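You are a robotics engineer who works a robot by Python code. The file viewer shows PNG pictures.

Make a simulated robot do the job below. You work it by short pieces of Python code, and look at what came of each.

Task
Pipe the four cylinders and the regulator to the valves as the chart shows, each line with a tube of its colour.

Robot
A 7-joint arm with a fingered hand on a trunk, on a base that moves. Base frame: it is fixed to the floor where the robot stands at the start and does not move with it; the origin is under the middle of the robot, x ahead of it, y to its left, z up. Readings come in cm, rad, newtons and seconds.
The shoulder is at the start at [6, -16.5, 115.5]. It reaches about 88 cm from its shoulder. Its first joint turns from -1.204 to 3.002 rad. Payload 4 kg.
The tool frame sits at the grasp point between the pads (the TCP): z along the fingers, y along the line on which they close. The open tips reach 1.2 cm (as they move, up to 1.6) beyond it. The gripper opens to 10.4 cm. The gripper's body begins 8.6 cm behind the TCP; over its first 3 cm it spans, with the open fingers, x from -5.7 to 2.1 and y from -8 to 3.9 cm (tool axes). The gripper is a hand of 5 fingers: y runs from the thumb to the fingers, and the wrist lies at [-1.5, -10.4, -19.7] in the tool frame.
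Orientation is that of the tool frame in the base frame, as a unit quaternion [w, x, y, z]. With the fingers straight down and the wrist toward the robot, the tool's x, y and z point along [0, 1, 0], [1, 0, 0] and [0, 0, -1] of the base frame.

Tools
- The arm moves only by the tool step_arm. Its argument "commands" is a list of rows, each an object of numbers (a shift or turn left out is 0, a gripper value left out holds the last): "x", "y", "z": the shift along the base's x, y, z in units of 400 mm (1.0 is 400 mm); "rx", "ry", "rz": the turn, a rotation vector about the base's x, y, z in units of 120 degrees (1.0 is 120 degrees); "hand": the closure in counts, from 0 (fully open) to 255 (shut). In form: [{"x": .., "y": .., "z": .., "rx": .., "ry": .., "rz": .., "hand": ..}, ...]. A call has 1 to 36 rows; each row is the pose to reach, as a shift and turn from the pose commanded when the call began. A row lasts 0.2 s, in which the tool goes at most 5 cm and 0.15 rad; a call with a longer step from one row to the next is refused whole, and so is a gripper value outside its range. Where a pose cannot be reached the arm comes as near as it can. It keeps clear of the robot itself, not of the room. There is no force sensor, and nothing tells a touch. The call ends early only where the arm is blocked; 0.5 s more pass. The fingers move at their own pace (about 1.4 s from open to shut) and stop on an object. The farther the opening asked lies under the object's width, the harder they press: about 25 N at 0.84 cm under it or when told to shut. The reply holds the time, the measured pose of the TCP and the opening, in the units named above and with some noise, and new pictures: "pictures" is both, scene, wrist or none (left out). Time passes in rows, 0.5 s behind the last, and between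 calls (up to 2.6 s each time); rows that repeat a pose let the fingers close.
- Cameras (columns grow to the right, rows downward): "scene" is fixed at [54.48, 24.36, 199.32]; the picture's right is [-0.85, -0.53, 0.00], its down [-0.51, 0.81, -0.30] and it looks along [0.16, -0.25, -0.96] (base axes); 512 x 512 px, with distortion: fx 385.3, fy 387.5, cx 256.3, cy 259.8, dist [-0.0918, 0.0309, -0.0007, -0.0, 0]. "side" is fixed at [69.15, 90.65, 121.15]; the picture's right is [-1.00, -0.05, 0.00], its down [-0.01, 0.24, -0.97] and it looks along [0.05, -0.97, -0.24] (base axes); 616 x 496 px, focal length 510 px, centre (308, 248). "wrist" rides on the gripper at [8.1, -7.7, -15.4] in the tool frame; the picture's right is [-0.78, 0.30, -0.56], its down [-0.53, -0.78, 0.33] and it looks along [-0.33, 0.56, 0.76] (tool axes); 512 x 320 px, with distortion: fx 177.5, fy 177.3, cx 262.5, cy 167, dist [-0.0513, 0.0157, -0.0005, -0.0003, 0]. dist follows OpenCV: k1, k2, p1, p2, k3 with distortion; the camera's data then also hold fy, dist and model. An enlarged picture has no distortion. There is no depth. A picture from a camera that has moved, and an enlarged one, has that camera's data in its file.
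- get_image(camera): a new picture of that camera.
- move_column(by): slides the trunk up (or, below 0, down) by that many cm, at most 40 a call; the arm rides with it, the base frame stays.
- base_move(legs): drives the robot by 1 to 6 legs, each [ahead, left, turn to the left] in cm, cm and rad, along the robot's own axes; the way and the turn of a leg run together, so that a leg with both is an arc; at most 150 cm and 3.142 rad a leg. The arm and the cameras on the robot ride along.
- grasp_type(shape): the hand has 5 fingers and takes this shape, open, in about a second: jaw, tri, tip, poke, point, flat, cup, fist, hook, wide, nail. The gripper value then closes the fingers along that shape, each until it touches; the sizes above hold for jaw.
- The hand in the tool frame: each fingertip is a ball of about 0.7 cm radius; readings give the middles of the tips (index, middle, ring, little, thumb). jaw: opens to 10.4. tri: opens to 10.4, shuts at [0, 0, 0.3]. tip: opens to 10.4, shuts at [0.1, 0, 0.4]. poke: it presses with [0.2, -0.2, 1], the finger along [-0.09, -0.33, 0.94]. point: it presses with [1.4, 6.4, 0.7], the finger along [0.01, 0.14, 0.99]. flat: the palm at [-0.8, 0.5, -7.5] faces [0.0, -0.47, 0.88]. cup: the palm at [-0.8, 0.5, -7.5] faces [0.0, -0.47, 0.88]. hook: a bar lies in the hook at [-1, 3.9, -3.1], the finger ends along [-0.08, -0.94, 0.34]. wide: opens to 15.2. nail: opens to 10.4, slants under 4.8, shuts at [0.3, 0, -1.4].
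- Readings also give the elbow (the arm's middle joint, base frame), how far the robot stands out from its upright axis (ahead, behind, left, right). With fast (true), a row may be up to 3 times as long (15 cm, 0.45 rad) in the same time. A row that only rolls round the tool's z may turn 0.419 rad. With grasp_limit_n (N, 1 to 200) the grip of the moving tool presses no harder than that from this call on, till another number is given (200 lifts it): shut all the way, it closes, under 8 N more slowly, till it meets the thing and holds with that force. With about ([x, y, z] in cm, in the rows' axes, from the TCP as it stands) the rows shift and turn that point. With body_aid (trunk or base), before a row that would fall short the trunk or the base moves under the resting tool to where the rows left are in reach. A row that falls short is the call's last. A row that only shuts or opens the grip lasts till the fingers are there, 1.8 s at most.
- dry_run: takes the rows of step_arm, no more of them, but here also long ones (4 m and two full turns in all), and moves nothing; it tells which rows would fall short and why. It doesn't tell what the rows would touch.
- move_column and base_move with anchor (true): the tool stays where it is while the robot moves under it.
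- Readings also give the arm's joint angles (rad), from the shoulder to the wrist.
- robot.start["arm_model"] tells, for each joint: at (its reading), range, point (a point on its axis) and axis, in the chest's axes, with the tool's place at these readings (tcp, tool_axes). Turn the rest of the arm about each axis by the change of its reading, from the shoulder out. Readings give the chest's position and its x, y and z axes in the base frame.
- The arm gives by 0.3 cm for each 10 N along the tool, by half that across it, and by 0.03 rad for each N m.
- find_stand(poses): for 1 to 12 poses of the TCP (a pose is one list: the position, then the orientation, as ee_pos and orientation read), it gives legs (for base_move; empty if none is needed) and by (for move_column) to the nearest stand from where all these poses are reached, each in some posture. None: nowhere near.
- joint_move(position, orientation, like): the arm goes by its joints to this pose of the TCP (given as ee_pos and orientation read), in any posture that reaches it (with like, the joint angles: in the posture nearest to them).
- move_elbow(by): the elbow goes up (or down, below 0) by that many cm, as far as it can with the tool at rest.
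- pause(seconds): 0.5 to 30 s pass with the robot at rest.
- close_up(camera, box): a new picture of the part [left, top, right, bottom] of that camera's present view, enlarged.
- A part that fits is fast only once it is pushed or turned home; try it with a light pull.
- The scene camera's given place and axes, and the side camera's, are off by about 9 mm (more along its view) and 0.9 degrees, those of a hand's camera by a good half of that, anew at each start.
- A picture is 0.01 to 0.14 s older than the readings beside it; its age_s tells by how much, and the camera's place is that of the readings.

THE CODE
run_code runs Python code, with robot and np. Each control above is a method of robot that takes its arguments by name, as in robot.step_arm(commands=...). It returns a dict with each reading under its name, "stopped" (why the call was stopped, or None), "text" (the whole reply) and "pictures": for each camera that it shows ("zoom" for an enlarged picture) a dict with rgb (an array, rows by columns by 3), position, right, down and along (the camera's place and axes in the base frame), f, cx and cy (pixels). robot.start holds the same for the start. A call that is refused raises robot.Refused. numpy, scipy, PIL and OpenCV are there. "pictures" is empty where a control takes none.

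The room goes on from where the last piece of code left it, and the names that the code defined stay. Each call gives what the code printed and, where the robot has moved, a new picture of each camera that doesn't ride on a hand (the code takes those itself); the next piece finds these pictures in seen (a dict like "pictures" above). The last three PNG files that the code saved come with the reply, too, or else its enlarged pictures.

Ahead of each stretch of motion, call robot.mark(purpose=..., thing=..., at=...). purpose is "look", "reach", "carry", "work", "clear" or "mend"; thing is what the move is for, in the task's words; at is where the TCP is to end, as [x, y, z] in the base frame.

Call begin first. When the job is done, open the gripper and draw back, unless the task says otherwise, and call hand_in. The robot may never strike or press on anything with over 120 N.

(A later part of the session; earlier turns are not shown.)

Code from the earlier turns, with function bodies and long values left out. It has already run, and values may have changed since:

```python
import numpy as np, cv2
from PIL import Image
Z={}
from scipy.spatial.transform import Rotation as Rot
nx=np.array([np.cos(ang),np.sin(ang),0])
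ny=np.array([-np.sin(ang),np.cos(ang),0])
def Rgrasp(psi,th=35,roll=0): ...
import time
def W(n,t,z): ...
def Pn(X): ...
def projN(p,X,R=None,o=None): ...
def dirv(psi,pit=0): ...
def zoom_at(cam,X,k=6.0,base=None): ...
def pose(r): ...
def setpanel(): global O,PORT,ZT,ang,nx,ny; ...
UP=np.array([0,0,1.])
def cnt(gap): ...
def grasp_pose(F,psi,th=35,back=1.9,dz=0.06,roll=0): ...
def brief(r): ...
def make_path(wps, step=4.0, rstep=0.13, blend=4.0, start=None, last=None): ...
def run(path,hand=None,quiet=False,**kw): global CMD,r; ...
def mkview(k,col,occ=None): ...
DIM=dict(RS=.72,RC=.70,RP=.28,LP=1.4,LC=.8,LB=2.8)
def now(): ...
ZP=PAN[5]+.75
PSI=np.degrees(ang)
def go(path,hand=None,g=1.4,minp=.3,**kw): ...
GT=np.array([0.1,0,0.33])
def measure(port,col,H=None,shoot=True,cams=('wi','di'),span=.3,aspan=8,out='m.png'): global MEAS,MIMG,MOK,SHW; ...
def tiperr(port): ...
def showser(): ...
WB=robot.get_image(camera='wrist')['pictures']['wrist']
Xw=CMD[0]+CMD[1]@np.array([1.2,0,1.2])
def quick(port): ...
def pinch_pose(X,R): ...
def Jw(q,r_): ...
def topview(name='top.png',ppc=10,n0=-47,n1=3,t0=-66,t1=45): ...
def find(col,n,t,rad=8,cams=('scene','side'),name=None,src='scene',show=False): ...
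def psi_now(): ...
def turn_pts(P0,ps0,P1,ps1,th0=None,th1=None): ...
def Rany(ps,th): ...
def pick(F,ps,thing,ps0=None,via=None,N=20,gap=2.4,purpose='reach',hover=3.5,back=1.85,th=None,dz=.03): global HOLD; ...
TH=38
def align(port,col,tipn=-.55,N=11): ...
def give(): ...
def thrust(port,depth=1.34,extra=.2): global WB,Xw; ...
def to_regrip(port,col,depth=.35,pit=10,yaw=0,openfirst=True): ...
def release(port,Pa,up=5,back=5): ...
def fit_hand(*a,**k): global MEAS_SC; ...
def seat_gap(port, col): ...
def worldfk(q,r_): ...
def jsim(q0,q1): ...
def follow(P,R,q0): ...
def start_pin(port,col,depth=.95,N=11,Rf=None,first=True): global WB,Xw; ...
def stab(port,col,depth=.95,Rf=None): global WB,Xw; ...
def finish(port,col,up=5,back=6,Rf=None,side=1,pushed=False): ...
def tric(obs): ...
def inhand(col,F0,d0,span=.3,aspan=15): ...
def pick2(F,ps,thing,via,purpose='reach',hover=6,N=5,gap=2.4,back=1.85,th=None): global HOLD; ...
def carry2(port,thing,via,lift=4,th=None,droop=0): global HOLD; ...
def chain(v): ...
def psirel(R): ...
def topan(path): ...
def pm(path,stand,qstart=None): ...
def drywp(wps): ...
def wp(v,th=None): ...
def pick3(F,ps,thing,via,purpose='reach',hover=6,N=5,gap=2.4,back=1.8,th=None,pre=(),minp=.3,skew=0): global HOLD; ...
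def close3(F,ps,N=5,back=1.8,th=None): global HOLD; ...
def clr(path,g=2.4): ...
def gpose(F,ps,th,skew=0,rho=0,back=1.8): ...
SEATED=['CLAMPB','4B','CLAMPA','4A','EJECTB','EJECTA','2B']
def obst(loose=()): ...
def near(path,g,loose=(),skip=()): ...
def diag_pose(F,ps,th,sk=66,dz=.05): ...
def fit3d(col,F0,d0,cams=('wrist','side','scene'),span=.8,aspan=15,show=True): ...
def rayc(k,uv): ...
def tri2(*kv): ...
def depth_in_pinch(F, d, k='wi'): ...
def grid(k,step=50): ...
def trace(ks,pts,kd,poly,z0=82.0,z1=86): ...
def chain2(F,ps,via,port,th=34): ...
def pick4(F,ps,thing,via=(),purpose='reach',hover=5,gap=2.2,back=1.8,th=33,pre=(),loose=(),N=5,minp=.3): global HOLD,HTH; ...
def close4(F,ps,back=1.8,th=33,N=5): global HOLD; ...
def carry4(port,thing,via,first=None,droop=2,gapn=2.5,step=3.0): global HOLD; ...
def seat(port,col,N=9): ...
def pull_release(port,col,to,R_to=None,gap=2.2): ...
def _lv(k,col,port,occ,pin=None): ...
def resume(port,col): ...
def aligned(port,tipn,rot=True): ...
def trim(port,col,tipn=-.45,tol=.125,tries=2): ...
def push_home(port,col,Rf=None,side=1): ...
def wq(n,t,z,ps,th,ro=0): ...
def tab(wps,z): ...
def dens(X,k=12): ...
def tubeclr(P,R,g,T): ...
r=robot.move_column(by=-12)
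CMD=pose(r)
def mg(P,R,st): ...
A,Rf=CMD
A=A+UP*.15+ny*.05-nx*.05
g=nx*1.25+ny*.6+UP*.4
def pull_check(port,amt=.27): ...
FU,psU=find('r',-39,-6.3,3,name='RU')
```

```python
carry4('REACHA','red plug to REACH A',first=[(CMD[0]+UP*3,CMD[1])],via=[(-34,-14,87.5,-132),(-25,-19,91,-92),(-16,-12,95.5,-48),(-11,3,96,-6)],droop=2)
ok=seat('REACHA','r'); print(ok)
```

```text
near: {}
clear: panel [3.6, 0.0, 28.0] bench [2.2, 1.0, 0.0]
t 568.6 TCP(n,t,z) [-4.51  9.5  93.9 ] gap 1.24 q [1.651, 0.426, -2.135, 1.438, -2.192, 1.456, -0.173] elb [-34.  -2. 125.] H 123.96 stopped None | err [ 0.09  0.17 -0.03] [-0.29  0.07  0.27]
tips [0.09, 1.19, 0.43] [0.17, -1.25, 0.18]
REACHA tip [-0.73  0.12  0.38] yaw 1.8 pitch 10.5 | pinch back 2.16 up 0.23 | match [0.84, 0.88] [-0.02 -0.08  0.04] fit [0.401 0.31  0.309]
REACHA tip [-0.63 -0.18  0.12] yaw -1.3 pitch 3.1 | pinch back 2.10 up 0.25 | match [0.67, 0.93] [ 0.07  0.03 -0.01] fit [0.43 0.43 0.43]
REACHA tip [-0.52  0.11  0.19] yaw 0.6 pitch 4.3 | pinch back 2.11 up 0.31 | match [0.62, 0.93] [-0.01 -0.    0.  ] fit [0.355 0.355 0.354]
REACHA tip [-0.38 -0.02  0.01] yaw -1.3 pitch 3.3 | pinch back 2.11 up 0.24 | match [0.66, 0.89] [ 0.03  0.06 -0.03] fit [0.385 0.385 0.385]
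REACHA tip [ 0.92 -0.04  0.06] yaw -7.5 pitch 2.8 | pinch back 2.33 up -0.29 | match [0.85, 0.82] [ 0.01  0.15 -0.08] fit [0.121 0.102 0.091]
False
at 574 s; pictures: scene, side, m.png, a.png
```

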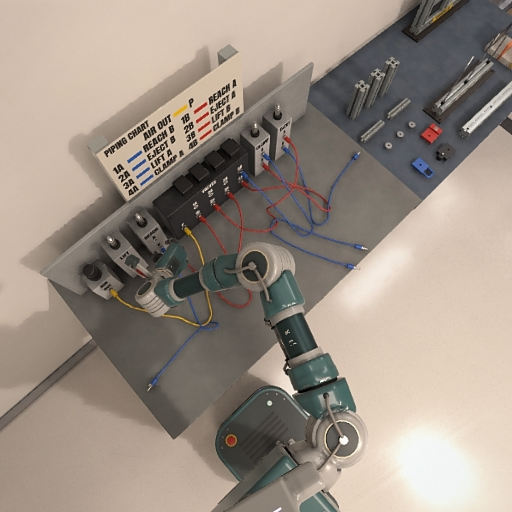

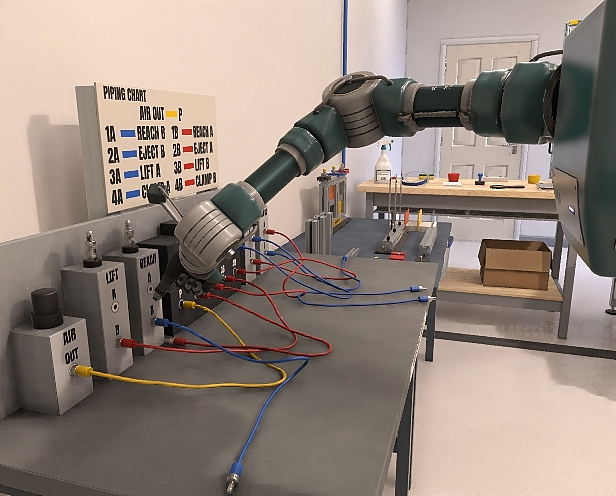

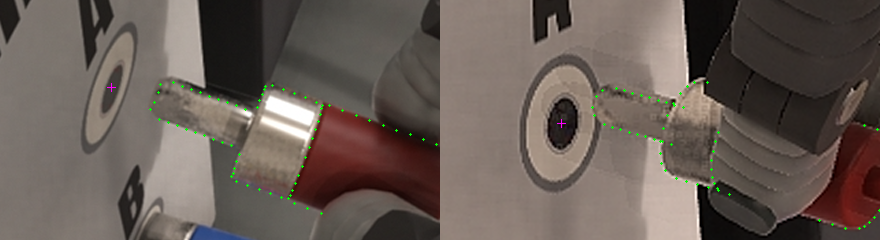

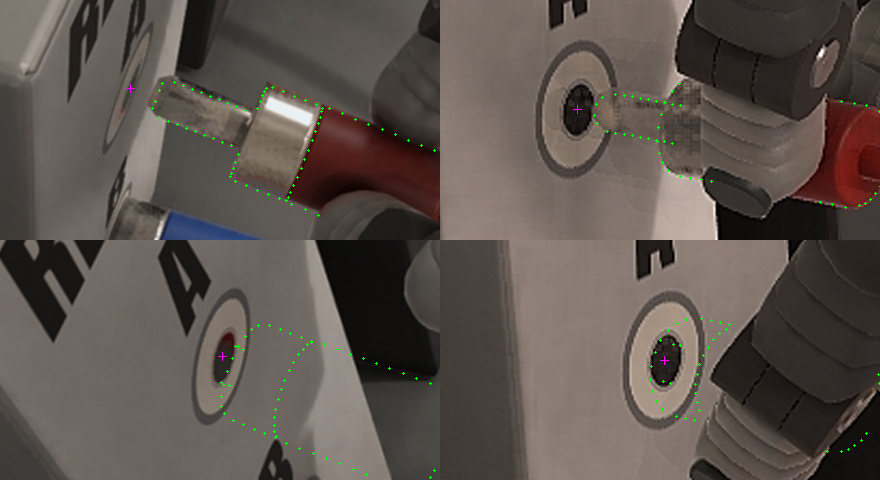

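```python
Image.fromarray(zoom_at('side',W(-12,6,86),3.5)['rgb']).resize((1232,992),Image.LANCZOS).save('a.png')
w=zoom_at('wrist',W(-6,7,85),1.8)['rgb']; Image.fromarray(w).resize((1024,640),Image.LANCZOS).save('b.png')
topview(); brief(r)
```

```text
t 573.8 TCP(n,t,z) [-3.05  9.37 93.46] gap 2.56 q [1.613, 0.424, -2.175, 1.464, -2.389, 1.429, 0.049] elb [-34.  -1. 124.] H 123.96 stopped None | err [ 0.09 -0.13 -0.02] [-0.18  0.21  0.24]
at 574 s; pictures: a.png, b.png, top.png
```

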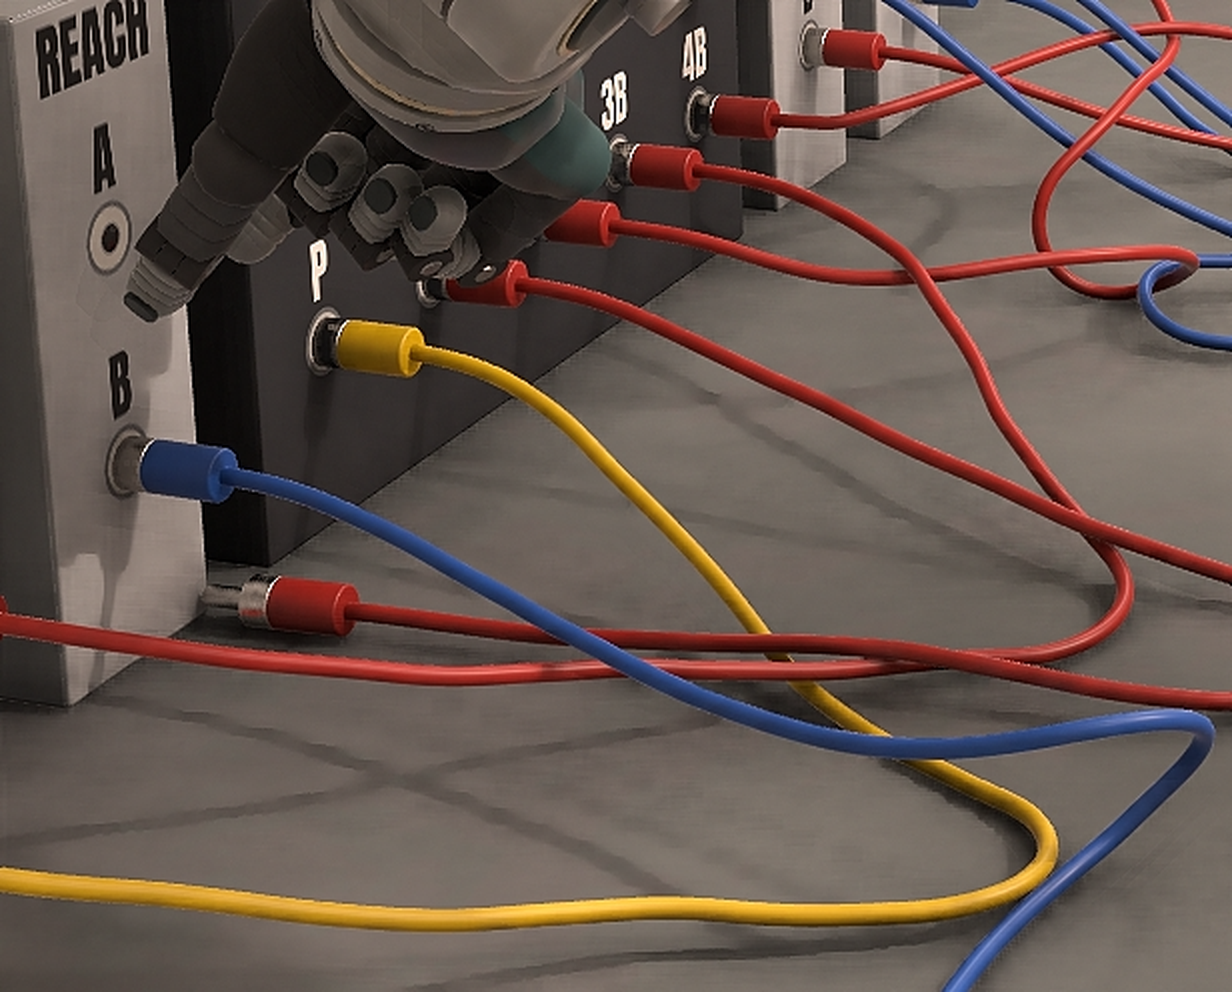

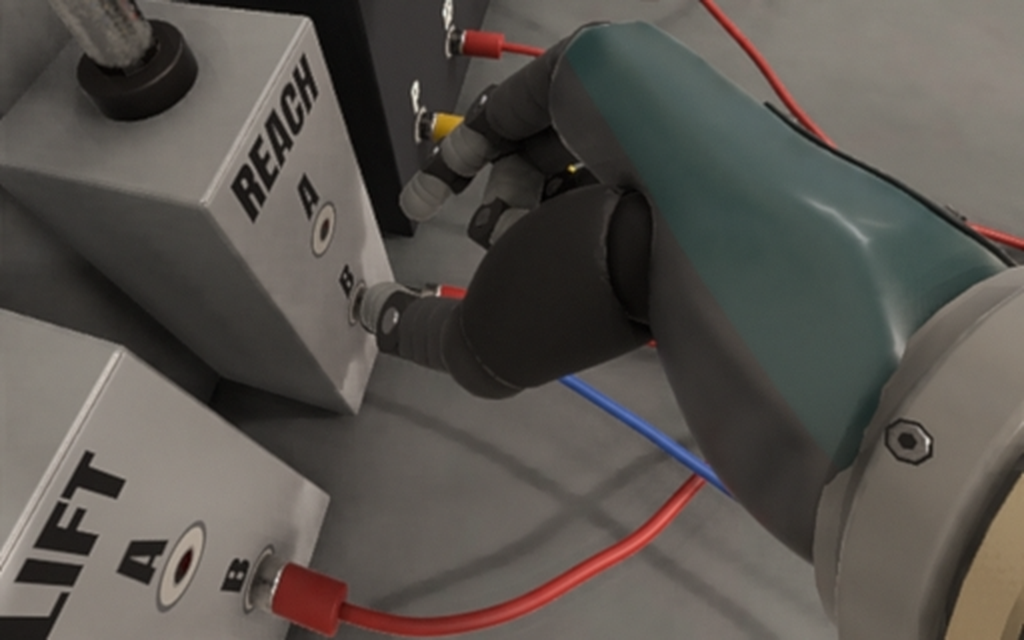

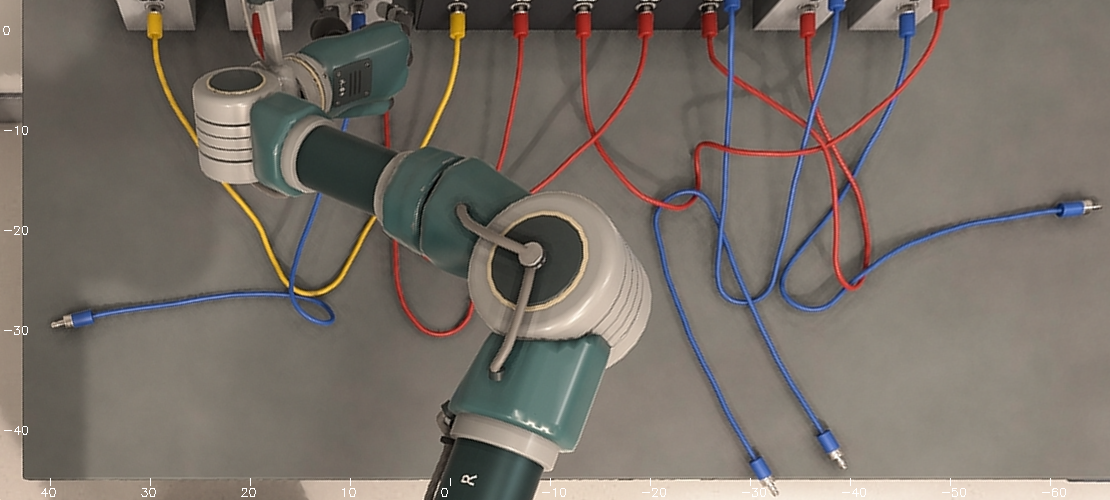

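```python
robot.mark(purpose='mend',thing='red plug fallen below REACH A',at=W(-8,6.3,83).round(1).tolist())
p=make_path([wq(-10,6,91.5,0,32)],step=3); near(p,1.6); go(p,cnt(1.6),1.6); time.sleep(.15)
Z['w1']=zoom_at('wrist',W(-7,6,84),2.2); Z['d1']=zoom_at('side',W(-9,6,85),5)
grid('w1').save('a.png'); grid('d1').save('b.png')
FU,dU=fit3d('r',W(-1.5,6.7,ZP),dirv(PSI+2),cams=('wrist','side'))
```

```text
near: {}
clear: panel [3.1, 0.0, 0.0] bench [9.0, 0.0, 0.0]
t 575.3 TCP(n,t,z) [-9.9   5.97 91.38] gap 1.55 q [1.649, 0.567, -2.192, 1.662, -2.283, 1.466, -0.052] elb [-37.  -6. 125.] H 123.9 stopped None | err [ 0.09 -0.06 -0.12] [0.06 0.02 0.26]
[-1.44  6.57 82.72] psi 2.4 pitch 0.8 [np.float64(0.811), np.float64(0.81)]
at 575 s; pictures: scene, side, a.png, b.png, l.png
```

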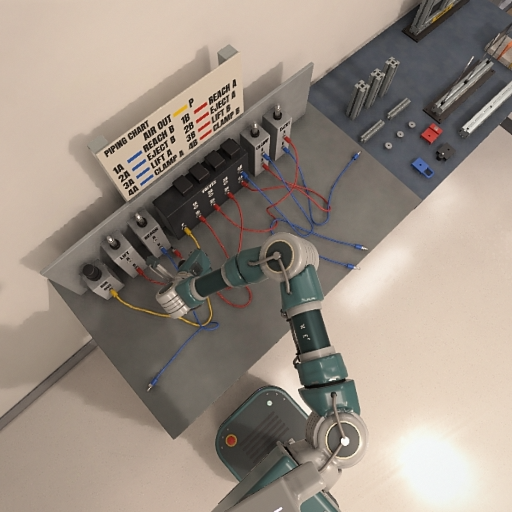

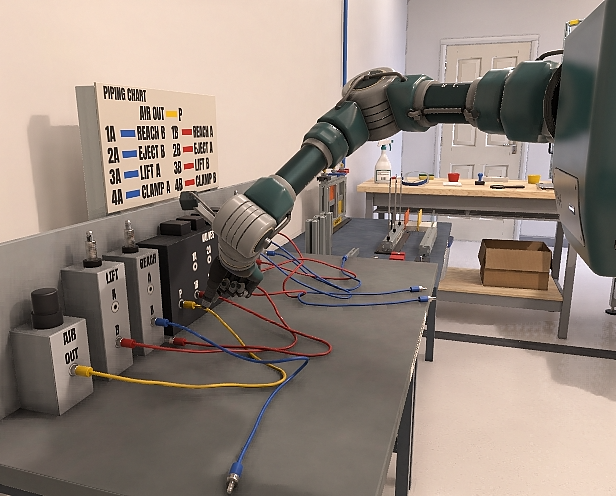

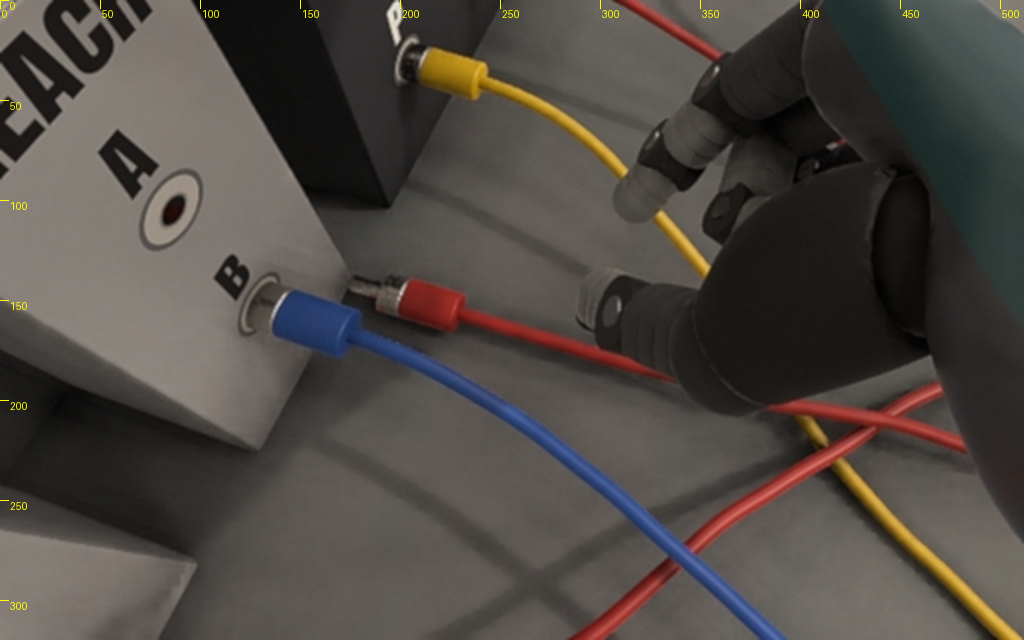

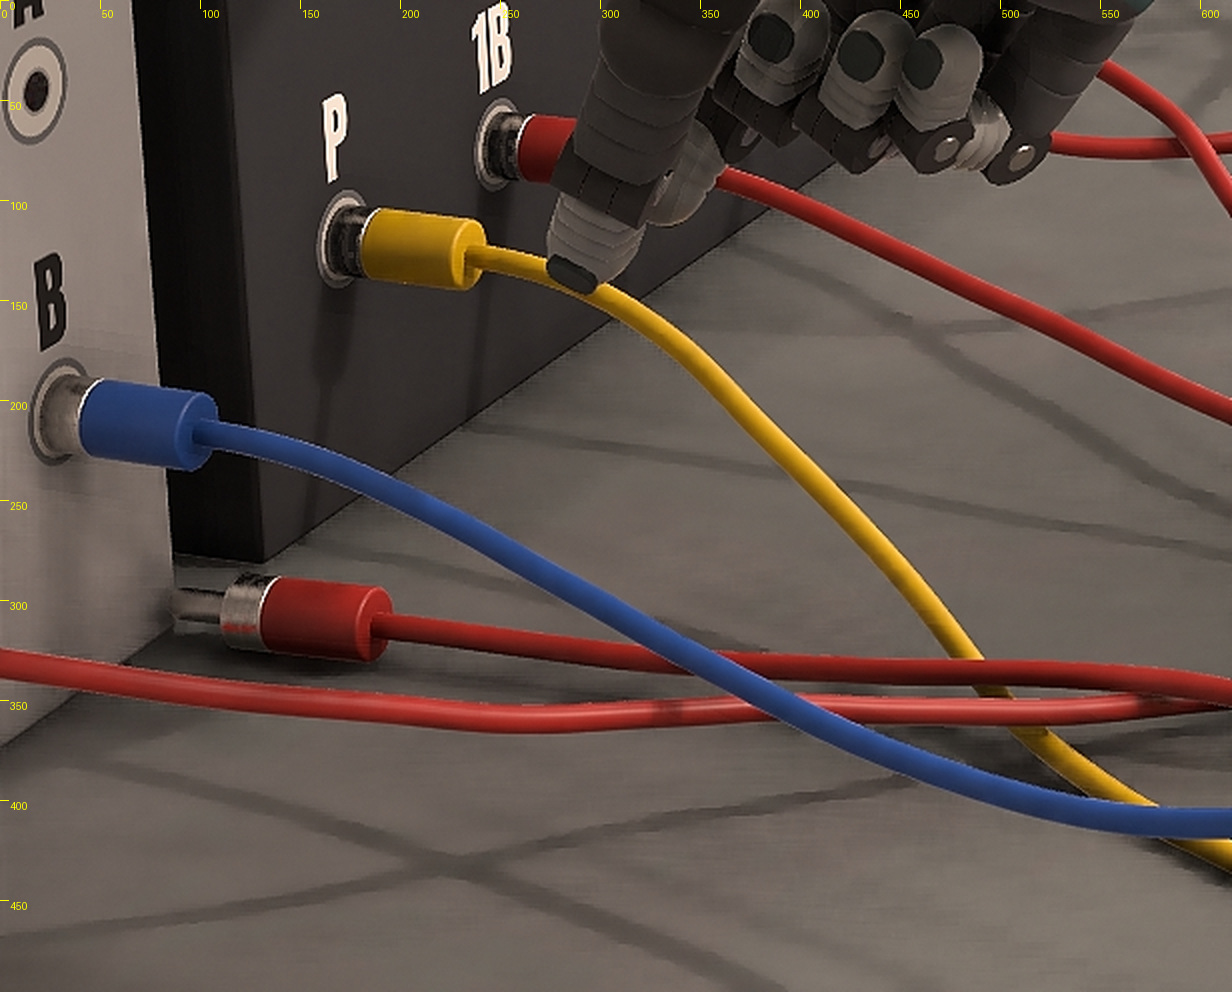

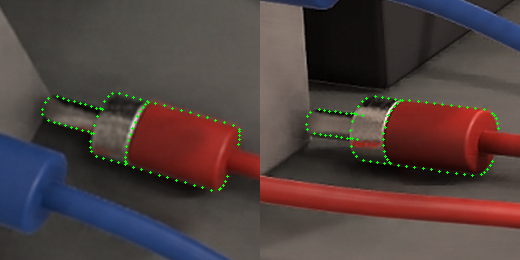

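```python
def trace2(ks,pts,kd,poly,z0=82,z1=90,pr=True):
    v=mkview(kd,'r'); poly=np.array(poly,float); dense=np.vstack([np.linspace(a,b,30) for a,b in zip(poly[:-1],poly[1:])]); out=[]
    for uv in pts:
        o,d=rayc(ks,uv); zs=np.arange(z0,z1,.02); X=o+d*((zs-o[2])/d[2])[:,None]; q=projN(v.p,X,v.R,v.o); e=np.linalg.norm(q[:,None]-dense[None],axis=2).min(1); i=e.argmin(); out.append(X[i])
        if pr: print(uv,Pn(X[i]).round(2),e[i].round(1))
    return np.array(out)
print('U'); XU=trace2('w1',[(232,157),(260,165),(290,174),(325,185),(400,204),(440,211),(475,222)],'d1',[(190,313),(250,321),(320,330),(400,335),(480,336),(550,337),(610,345)],82,86)
print('blue'); XBl=trace2('w1',[(180,168),(210,180),(250,203),(290,231),(320,257),(345,279),(385,317)],'d1',[(100,216),(140,222),(180,238),(230,264),(300,304),(360,337),(420,368),(480,392),(540,407),(610,412)],83,89)
print('yel'); XY=trace2('w1',[(245,41),(270,52),(295,71),(310,86),(335,112),(350,132),(402,211),(440,258),(500,314)],'d1',[(240,129),(280,136),(320,157),(360,192),(400,237),(440,280),(470,318),(500,352),(540,384),(580,408)],82,89)
print('red3B'); XR=trace2('w1',[(295,316),(330,288),(360,262),(400,236),(440,212),(465,195)],'d1',[(0,332),(80,343),(170,353),(270,360),(350,355),(430,354),(520,356),(600,350)],82,88)
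```

```text
U
(232, 157) [-4.47  6.43 82.68] 0.1
(260, 165) [-6.56  6.33 82.64] 0.3
(290, 174) [-8.78  6.27 82.64] 0.8
(325, 185) [-11.33   6.28  82.78] 0.7
(400, 204) [-16.45   6.05  83.22] 1.1
(440, 211) [-19.09   5.68  83.28] 0.5
(475, 222) [-21.21   5.81  83.76] 18.1
blue
(180, 168) [-3.05  9.31 87.4 ] 0.5
(210, 180) [-4.91  9.37 87.24] 0.4
(250, 203) [-7.44  9.72 86.66] 0.3
(290, 231) [-10.05  10.3   85.96] 0.7
(320, 257) [-12.05  10.99  85.62] 0.6
(345, 279) [-13.67  11.57  85.38] 0.4
(385, 317) [-16.16  12.6   85.16] 0.4
yel
(245, 41) [-3.02 -0.34 87.3 ] 0.1
(270, 52) [-5.01 -0.13 87.16] 0.3
(295, 71) [-7.07  0.39 86.5 ] 0.1
(310, 86) [-8.38  0.86 85.88] 0.4
(335, 112) [-10.59   1.4   84.2 ] 0.3
(350, 132) [-12.03   2.37  83.76] 0.3
(402, 211) [-16.78   6.27  82.64] 0.4
(440, 258) [-19.62   8.31  82.48] 0.4
(500, 314) [-22.67  10.47  84.1 ] 39.6
red3B
(295, 316) [-11.57  13.95  85.18] 0.7
(330, 288) [-13.06  12.17  84.7 ] 0.6
(360, 262) [-14.47  10.34  84.14] 0.2
(400, 236) [-16.71   8.04  83.42] 1.2
(440, 212) [-19.25   5.58  82.78] 1.2
(465, 195) [-20.71   4.04  83.14] 37.0
at 575 s; pictures: none, as the robot has not moved
```

```python
XY=XY[:-1]; XR=XR[:-1]; XU=XU[:-1]
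for nm,(n,t),g in (('direct',(-3.25,6.5),2.0),('tube7',(-7.5,6.3),1.2),('tube9',(-9.5,6.27),1.2),('after',(-7.5,5.2),2.0),('after2',(-9,5.4),2.0),('after3',(-7,4.6),2.0)):
    for th in (24,32):
        row=[]
        for ps in (0,12,25):
            R=Rgrasp(PSI+ps,th); P=W(n,t,ZP+.05)-R@GT; row.append((ps,tubeclr(P,R,g,XBl),tubeclr(P,R,g,XY)))
        print(nm,th,row)
```

```text
direct 24 [(0, (-0.02, 6), (1.86, 9)), (12, (-0.58, 6), (0.92, 10)), (25, (-1.14, 6), (0.05, 10))]
direct 32 [(0, (-0.1, 6), (1.76, 10)), (12, (-0.8, 6), (0.82, 10)), (25, (-1.24, 6), (0.29, 10))]
tube7 24 [(0, (-0.45, 6), (0.64, 9)), (12, (-0.3, 6), (0.26, 9)), (25, (0.22, 6), (-0.27, 9))]
tube7 32 [(0, (-0.61, 6), (-0.04, 10)), (12, (-0.36, 6), (-0.33, 9)), (25, (0.4, 6), (-0.65, 9))]
tube9 24 [(0, (-0.1, 6), (0.56, 8)), (12, (0.26, 6), (0.4, 8)), (25, (0.92, 6), (0.23, 8))]
tube9 32 [(0, (-0.23, 6), (0.14, 9)), (12, (0.29, 6), (0.04, 8)), (25, (1.13, 6), (-0.05, 8))]
after 24 [(0, (-0.43, 6), (-0.36, 2)), (12, (0.11, 6), (-0.55, 8)), (25, (0.89, 6), (-0.48, 8))]
after 32 [(0, (-0.47, 6), (-0.41, 2)), (12, (0.22, 6), (-0.71, 8)), (25, (1.17, 6), (-0.52, 8))]
after2 24 [(0, (-0.04, 6), (0.09, 2)), (12, (0.49, 6), (-0.24, 2)), (25, (1.27, 6), (-0.58, 8))]
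after2 32 [(0, (-0.09, 6), (-0.1, 8)), (12, (0.6, 6), (-0.31, 8)), (25, (1.54, 6), (-0.8, 8))]
after3 24 [(0, (-0.24, 6), (-0.8, 2)), (12, (0.4, 6), (-0.84, 8)), (25, (1.23, 6), (-0.4, 8))]
after3 32 [(0, (-0.21, 6), (-0.93, 2)), (12, (0.55, 6), (-0.78, 8)), (25, (1.52, 6), (-0.27, 2))]
at 575 s; pictures: none, as the robot has not moved
```

```python
R=Rgrasp(PSI+20,25); Pg=W(-8.8,6.27,ZP+.06)-R@GT
path=make_path([(Pg+UP*3.5-nx*1.0-ny*.6,R),(Pg+UP*.7,R)],step=2.8)+[(Pg,R)]
print('blue',min(tubeclr(P_,R_,1.4,XBl) for P_,R_ in path),'yel',min(tubeclr(P_,R_,1.4,XY) for P_,R_ in path))
go(path,cnt(1.4),1.4); time.sleep(.15)
w=zoom_at('wrist',W(-7,6.3,83),3.5)['rgb']; Image.fromarray(w).resize((1024,640),Image.LANCZOS).save('b.png')
Image.fromarray(zoom_at('side',W(-9,6,85),6)['rgb']).save('a.png')
```

```text
blue (0.41, 6) yel (0.12, 9)
clear: panel [7.4, 1.0, 5.0] bench [1.1, 1.0, 6.0]
t 577.2 TCP(n,t,z) [-8.98  6.2  83.19] gap 1.27 q [1.522, 0.588, -2.238, 1.548, -2.456, 1.166, -0.316] elb [-37.  -7. 121.] H 123.83 stopped None | err [ 0.03 -0.    0.23] [-0.08 -0.21  0.21]
at 578 s; pictures: scene, side, b.png, a.png
```

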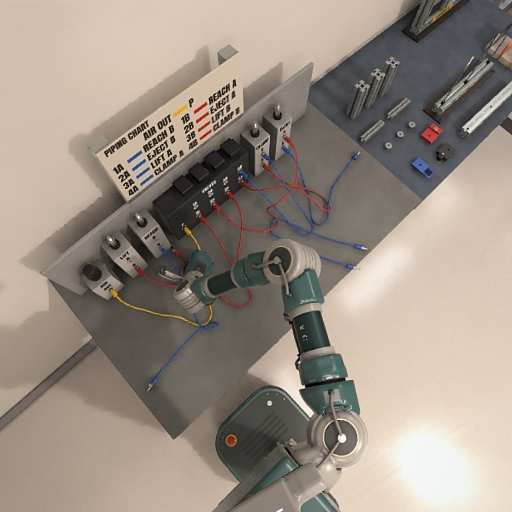

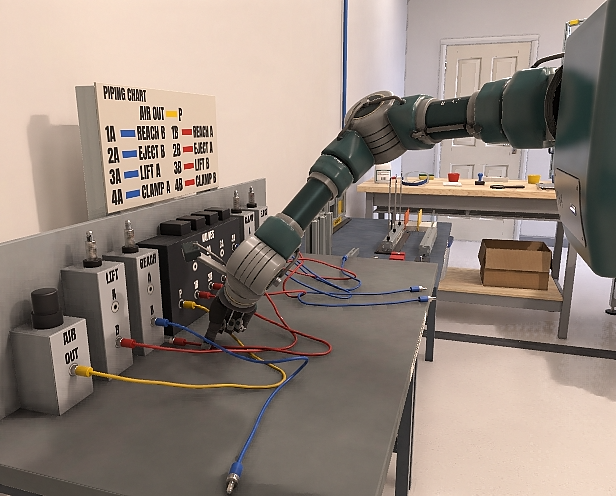

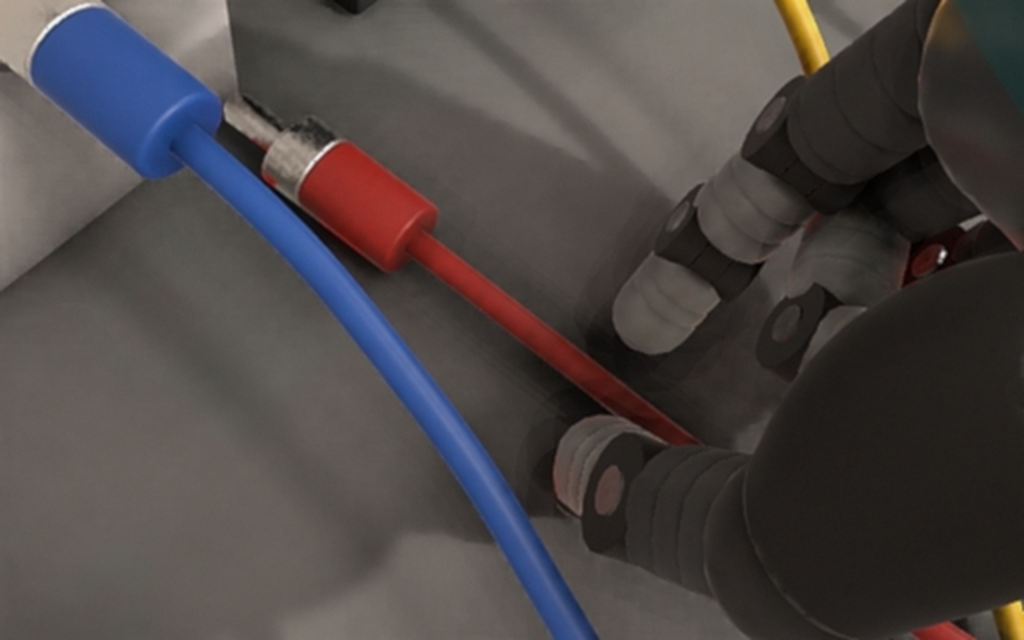

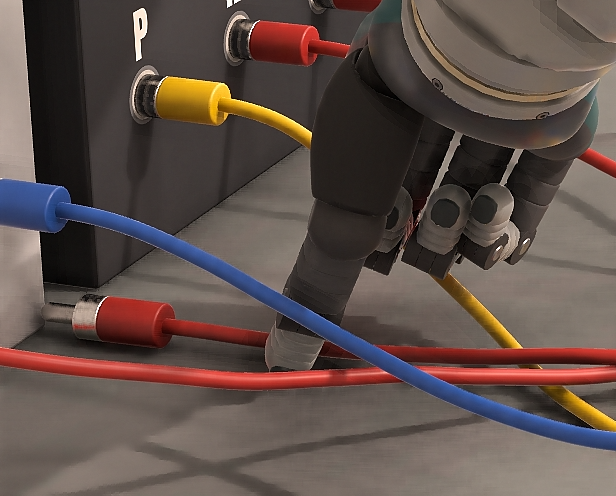

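```python
P0,R=CMD
run([(P0,R)],255,grasp_limit_n=8,quiet=True); print(r['fingertips'][0],r['fingertips'][4])
R2=Rgrasp(PSI+16,25)
p=make_path([(P0+UP*1.3-nx*2.5-ny*.6,R),(P0+UP*1.5-nx*6.2-ny*1.1,R2)],step=1.8,blend=1.5); go(p+[p[-1]],[None]*len(p)+[cnt(2.0)],.3); time.sleep(.3)
w=zoom_at('wrist',W(-10,6,83),2.5)['rgb']; Image.fromarray(w).resize((1024,640),Image.LANCZOS).save('b.png')
FU,dU=fit3d('r',W(-7.5,6,ZP),dirv(PSI+8),cams=('wrist','side'),span=1.2)
```

```text
[0.11, 0.81, 0.52] [0.13, -1.19, 0.37]
clear: panel [8.1, 1.0, 0.0] bench [1.4, 1.0, 0.0]
t 581.5 TCP(n,t,z) [-15.     4.85  84.41] gap 1.99 q [1.552, 0.698, -2.251, 1.792, -2.498, 1.316, -0.194] elb [-39. -10. 122.] H 123.83 stopped None | err [ 0.15 -0.28 -0.05] [ 0.15 -0.18  0.51]
[-7.52  7.07 82.7 ] psi 15.3 pitch -3.5 [np.float64(0.663), np.float64(0.578)]
at 582 s; pictures: scene, side, b.png, l.png
```

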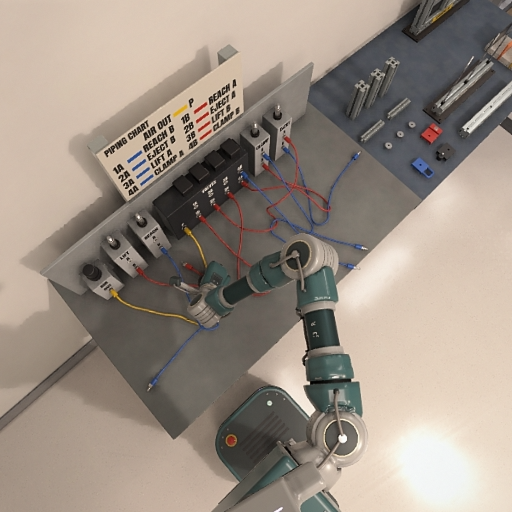

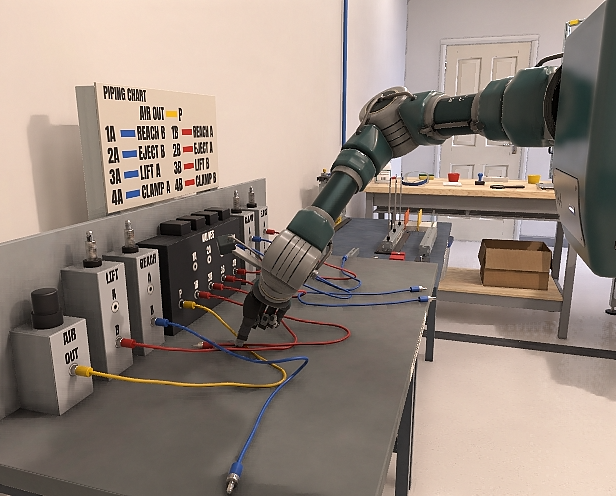

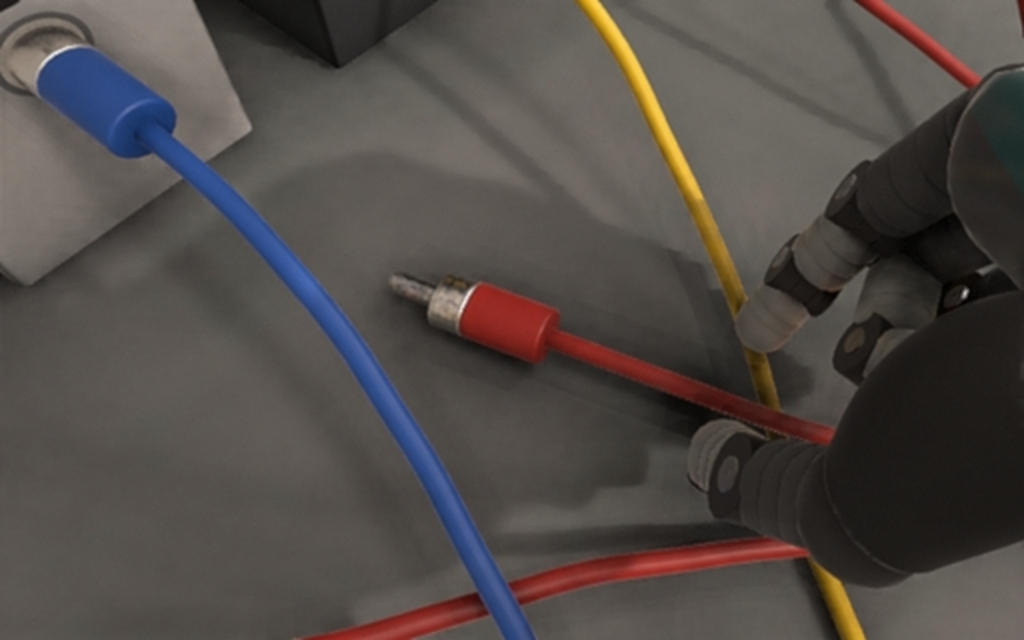

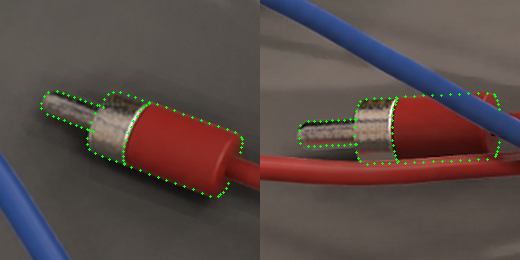

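```python
def stab(port,col,depth=.95,Rf=None):
    global Xw,WB
    WB=robot.get_image(camera='wrist')['pictures']['wrist']; Xw=CMD[0]+CMD[1]@np.array([1.2,0,1.2])
    e=tiperr(port); P0=CMD[0]-(ny*e[1]+UP*e[2])*.5-nx*e[0]; R_=CMD[1]; g=give(); P1=P0+nx*depth+ny*(g@ny)*.6; d=MEAS[1]
    run([(P0+nx*.2,R_),(P1,R_),(P1,R_)],255,quiet=True); time.sleep(.1)
    F0=PORT[port]-d*(DIM['LP']-.3)
    measure(port,col,(CMD[1].T@(F0-CMD[0]),CMD[1].T@d),span=.45,aspan=10,out='m.png'); t=r['fingertips']; print('in pinch',t[0],t[4])
    e=tiperr(port)
    if not(MEAS_SC>.2 and e[0]>.27 and np.hypot(e[1],e[2])<.25): print('pin not surely in: still holding'); return False
    return regrip(port,col,Rf)
def regrip(port,col,Rf=None):
    dep=tiperr(port)[0]; P1,R_=CMD
    d0=dirv(PSI,6); F0=PORT[port]-d0*(DIM['LP']-dep); Rf=Rgrasp(PSI,TH) if Rf is None else Rf
    Q=Rot.align_vectors([nx],[d0])[0].as_matrix(); T=pinch_pose(F0-2.1*d0+UP*.08,Q.T@Rf)
    tail=make_path([T],step=.8,rstep=.1,start=(P1,R_))
    run([(P1,R_)]+tail,cnt(2.4),quiet=True); time.sleep(.2)
    measure(port,col,(CMD[1].T@(F0-CMD[0]),CMD[1].T@d0),span=.3,aspan=6,out=None)
    return MEAS_SC>.22 and tiperr(port)[0]>.15
psU=PSI+15.3; FU2=np.r_[FU[:2],ZP+.1]
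Pg,Rg=grasp_pose(FU2,psU,37,back=1.75,dz=.05)
pick4(FU2,psU,'red plug for REACH A',purpose='mend',pre=[(CMD[0]+UP*.6+nx*2+ny*.6,Rgrasp(psU,29))],hover=1.7,th=37,back=1.75,gap=2.1)
```

```text
near: {}
clear: panel [8.0, 0.0, 3.0] bench [1.0, 10.0, 5.0]
t 582.9 TCP(n,t,z) [-9.34  6.53 83.18] gap 2.19 q [1.438, 0.606, -2.218, 1.599, -2.679, 1.239, -0.014] elb [-38.  -7. 119.] H 124.37 stopped None | err [ 0.13 -0.04  0.19] [-0.   -0.09  0.13]
at grip: along 0.10 left 0.09 yaw 2.9 score 0.35
closed [0.12, 1.35, 0.56] [0.16, -1.35, 0.39]
at 584 s; pictures: scene, side, l.png
```

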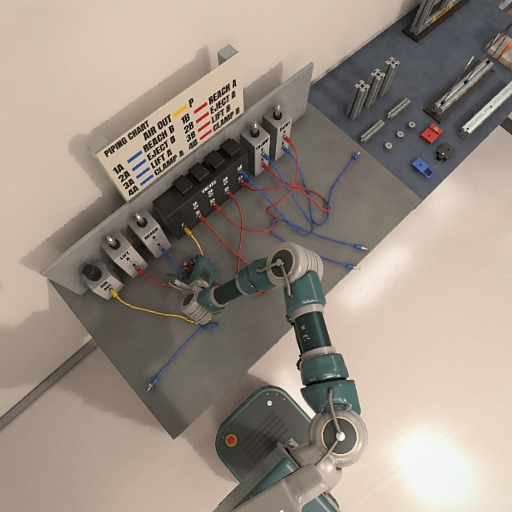

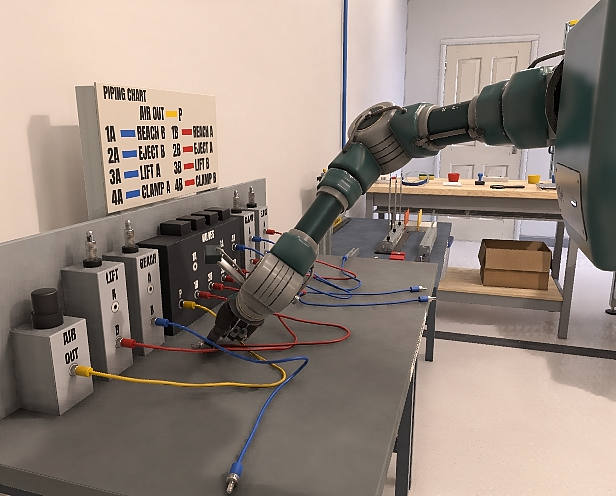

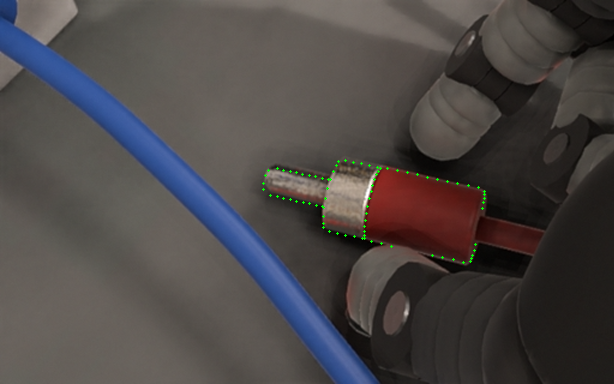

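```python
carry4('REACHA','red plug to REACH A',first=[(CMD[0]+UP*6-ny*.5,CMD[1])],via=[(-9,8,94,5)],droop=4,step=2.6)
ok=seat('REACHA','r'); print(ok)
```

```text
near: {'REACHBtube': (1.5, 4, 1)}
clear: panel [3.5, 0.0, 8.0] bench [2.0, 10.0, 0.0]
t 585.9 TCP(n,t,z) [-4.48  9.36 93.73] gap 0.7 q [1.58, 0.459, -2.037, 1.436, -2.279, 1.492, -0.199] elb [-35.  -2. 123.] H 124.34 stopped None | err [ 0.05  0.03 -0.2 ] [0.07 0.18 0.33]
tips [0.14, 0.96, 0.38] [0.0, -1.43, 0.26]
REACHA tip [-1.18  0.32 -0.42] yaw 6.2 pitch -2.3 | pinch back 1.66 up 0.21 | match [0.87, 0.88] [-0.13 -0.01 -0.02] fit [0.398 0.257 0.254]
REACHA tip [-0.59 -0.05  0.03] yaw -2.6 pitch 2.4 | pinch back 1.66 up 0.12 | match [0.85, 0.9] [ 0.01  0.13 -0.07] fit [0.417 0.417 0.417]
REACHA tip [ 0.41 -0.02  0.01] yaw -2.1 pitch 3.8 | pinch back 1.44 up 0.13 | match [0.8, 0.62] [-0.05  0.01 -0.01] fit [0.253 0.253 0.253]
in pinch [0.08, 0.99, 0.47] [-0.11, -1.35, 0.31]
REACHA tip [0.41 0.08 0.18] yaw 0.2 pitch 7.2 | pinch back 1.97 up -0.30 | match [0.69, 0.6] [-0.05  0.04 -0.04] fit [0.336 0.336 0.333]
True
at 591 s; pictures: scene, side, m.png, a.png
```

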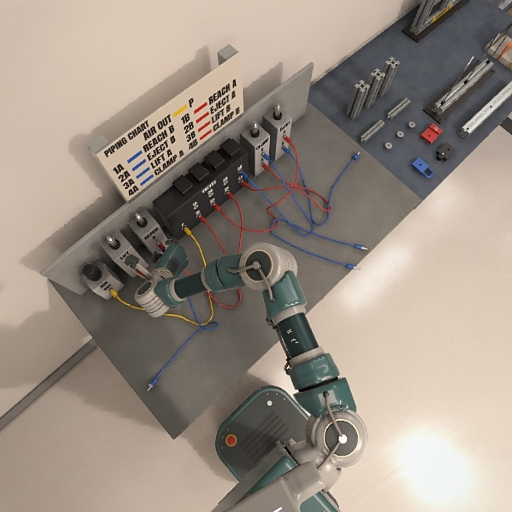

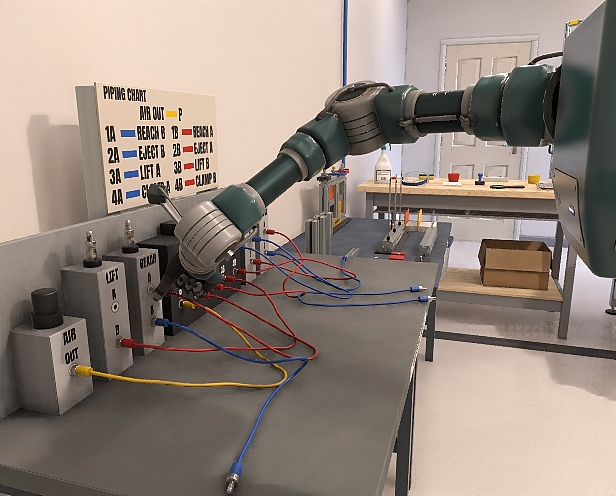

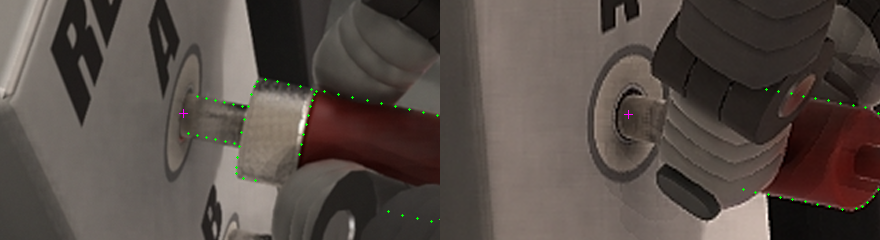

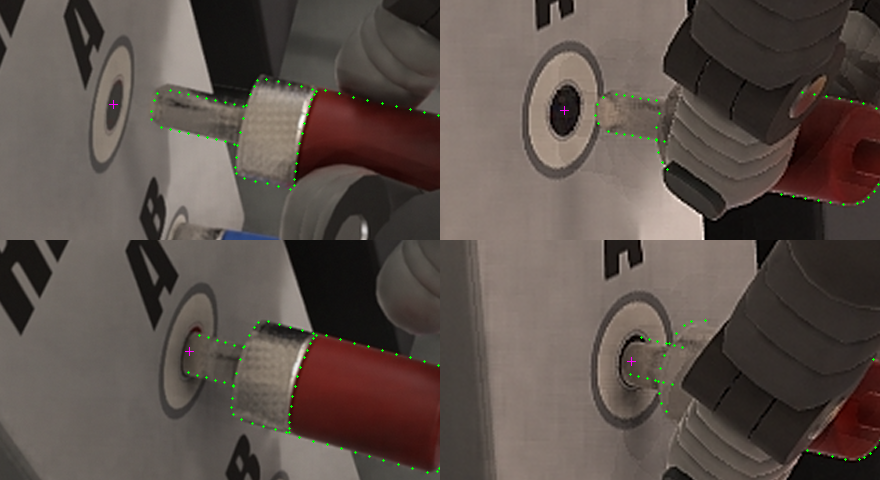

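```python
im=push_home('REACHA','r'); seat_gap('REACHA','r'); Image.fromarray(im).save('a.png'); print('hand',(Pn(now()[0]+CMD[1]@GT)-Pn(PORT['REACHA'])).round(2))
```

```text
lead [0.71 0.4  0.24] [0.04, 1.09, 0.37] [-0.19, -1.08, 0.23] err [-0.56 -0.56 -0.47]
REACHA stand-off -0.05 (edge 0.14)
hand [-1.82 -0.11 -0.08]
at 594 s; pictures: scene, side, a.png
```

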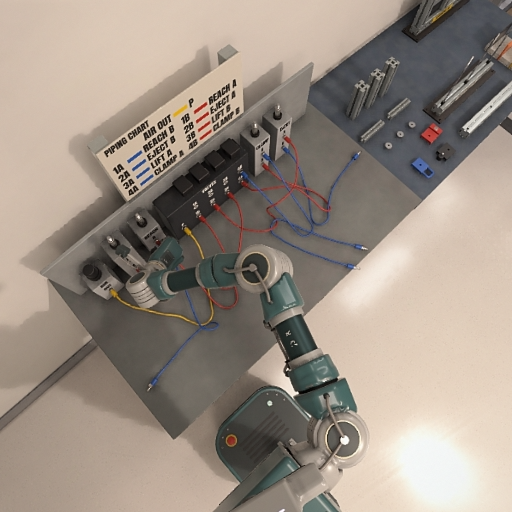

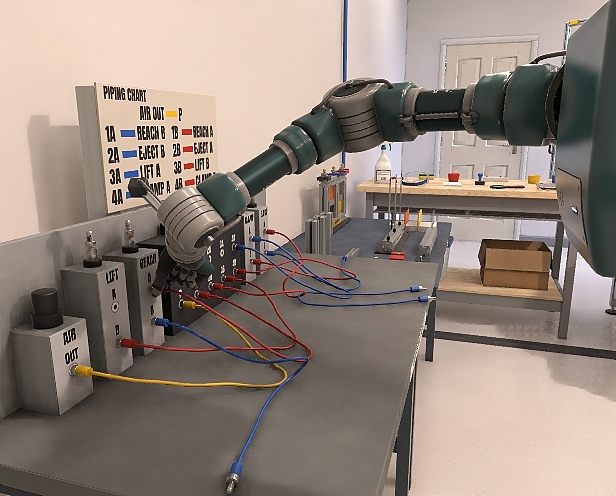

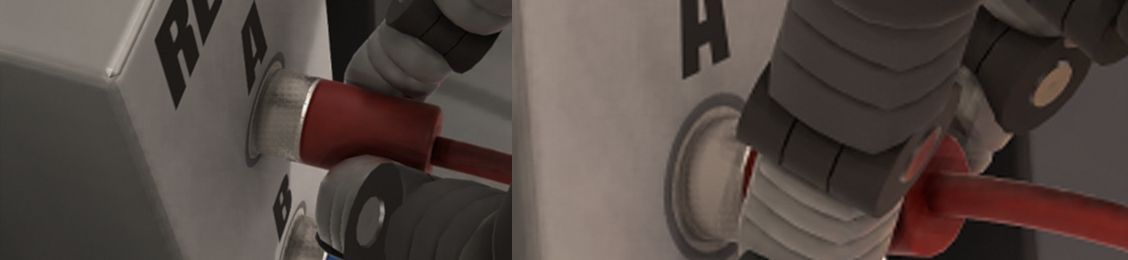

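```python
topview()
FY,psY=find('b',-29,39,5,name='BY',show=True)
for th in (30,36):
  Pg,Rg=grasp_pose(FY,psY,th,back=1.8,dz=.05)
  for st in ((-72,27,0,124),(-72,37,0,124),(-72,47,0,124),(-76,47,0,124),(-78,42,0,124),(-72,54,0,124),(-80,35,0,124)):
    p1=make_path([wq(-22,28,95,45,th),(Pg+UP*5,Rg),(Pg,Rg)],start=wq(-12,15,97,5,35))
    p2=make_path([(Pg+UP*4,Rg),wq(-18,30,93,55,th),wq(-13,12,98,5,th),wq(-11,-6,97,-10,th),wq(-4.5,-6,94,0,30),wq(-2,-6,94,0,38)],start=(Pg,Rg))
    res=pm(p1+p2,st); res2=pm(p2[-4:],st); print(th,st,res and res[0],res2 and res2[0][0])
```

```text
found [([-29.3, 38.5], 102, np.float64(0.48))]
BY [-29.28  38.43  82.64] psi 103.2 score 0.47
30 (-72, 27, 0, 124) (0.0, [1.7, 0.4, -2.1, 1.8, -2.2, 1.6, 0.0], [1.2, 0.8, -1.5, 1.4, -2.7, 1.4, -0.5]) 0.43
30 (-72, 37, 0, 124) (0.0, [1.7, 0.7, -2.1, 1.9, -2.4, 1.5, -0.2], [1.5, 0.9, -1.9, 1.3, -2.5, 1.1, -0.5]) 0.43
30 (-72, 47, 0, 124) (0.07, [1.8, 1.0, -2.2, 1.9, -2.5, 1.3, -0.3], [0.9, 0.9, -0.9, 1.0, -2.8, 1.0, -1.1]) 0.49
30 (-76, 47, 0, 124) (0.13, [1.7, 0.9, -2.1, 1.7, -2.4, 1.3, -0.3], [1.6, 0.7, -2.4, 0.8, -2.0, 0.6, -0.7]) 0.58
30 (-78, 42, 0, 124) (0.13, [1.7, 0.7, -2.1, 1.7, -2.4, 1.3, -0.3], [1.5, 0.7, -2.2, 0.8, -2.2, 0.8, -0.7]) 0.56
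30 (-72, 54, 0, 124) (0.14, [1.7, 1.1, -2.1, 1.8, -2.5, 1.2, -0.4], [1.1, 0.9, -1.1, 0.8, -2.6, 0.8, -1.1]) 0.61
30 (-80, 35, 0, 124) (0.14, [1.7, 0.6, -2.1, 1.6, -2.3, 1.4, -0.3], [1.6, 0.5, -2.2, 0.8, -2.1, 0.9, -0.6]) 0.57
36 (-72, 27, 0, 124) (-0.09, [1.7, 0.4, -2.1, 1.8, -2.3, 1.6, 0.0], [1.4, 0.8, -1.8, 1.4, -2.6, 1.3, -0.4]) 0.43
36 (-72, 37, 0, 124) (-0.09, [1.7, 0.7, -2.1, 1.9, -2.4, 1.5, -0.1], [1.6, 0.9, -2.1, 1.3, -2.4, 1.0, -0.4]) 0.43
36 (-72, 47, 0, 124) (-0.01, [1.8, 1.0, -2.2, 1.9, -2.5, 1.3, -0.3], [0.9, 0.9, -0.9, 1.0, -2.8, 1.0, -1.1]) 0.48
36 (-76, 47, 0, 124) (0.05, [1.7, 0.9, -2.1, 1.7, -2.5, 1.3, -0.3], [1.2, 0.8, -1.3, 0.8, -2.6, 0.9, -1.0]) 0.54
36 (-78, 42, 0, 124) (0.04, [1.7, 0.8, -2.1, 1.7, -2.4, 1.3, -0.3], [1.2, 0.7, -1.3, 0.8, -2.6, 1.0, -0.9]) 0.54
36 (-72, 54, 0, 124) (-0.02, [1.5, 1.2, -1.8, 1.8, -2.6, 1.3, -0.5], [1.0, 0.9, -0.9, 0.8, -2.7, 0.8, -1.2]) 0.56
36 (-80, 35, 0, 124) (0.04, [1.7, 0.6, -2.1, 1.6, -2.3, 1.4, -0.3], [1.4, 0.6, -1.8, 0.8, -2.4, 1.0, -0.7]) 0.54
at 594 s; pictures: top.png, l.png
```

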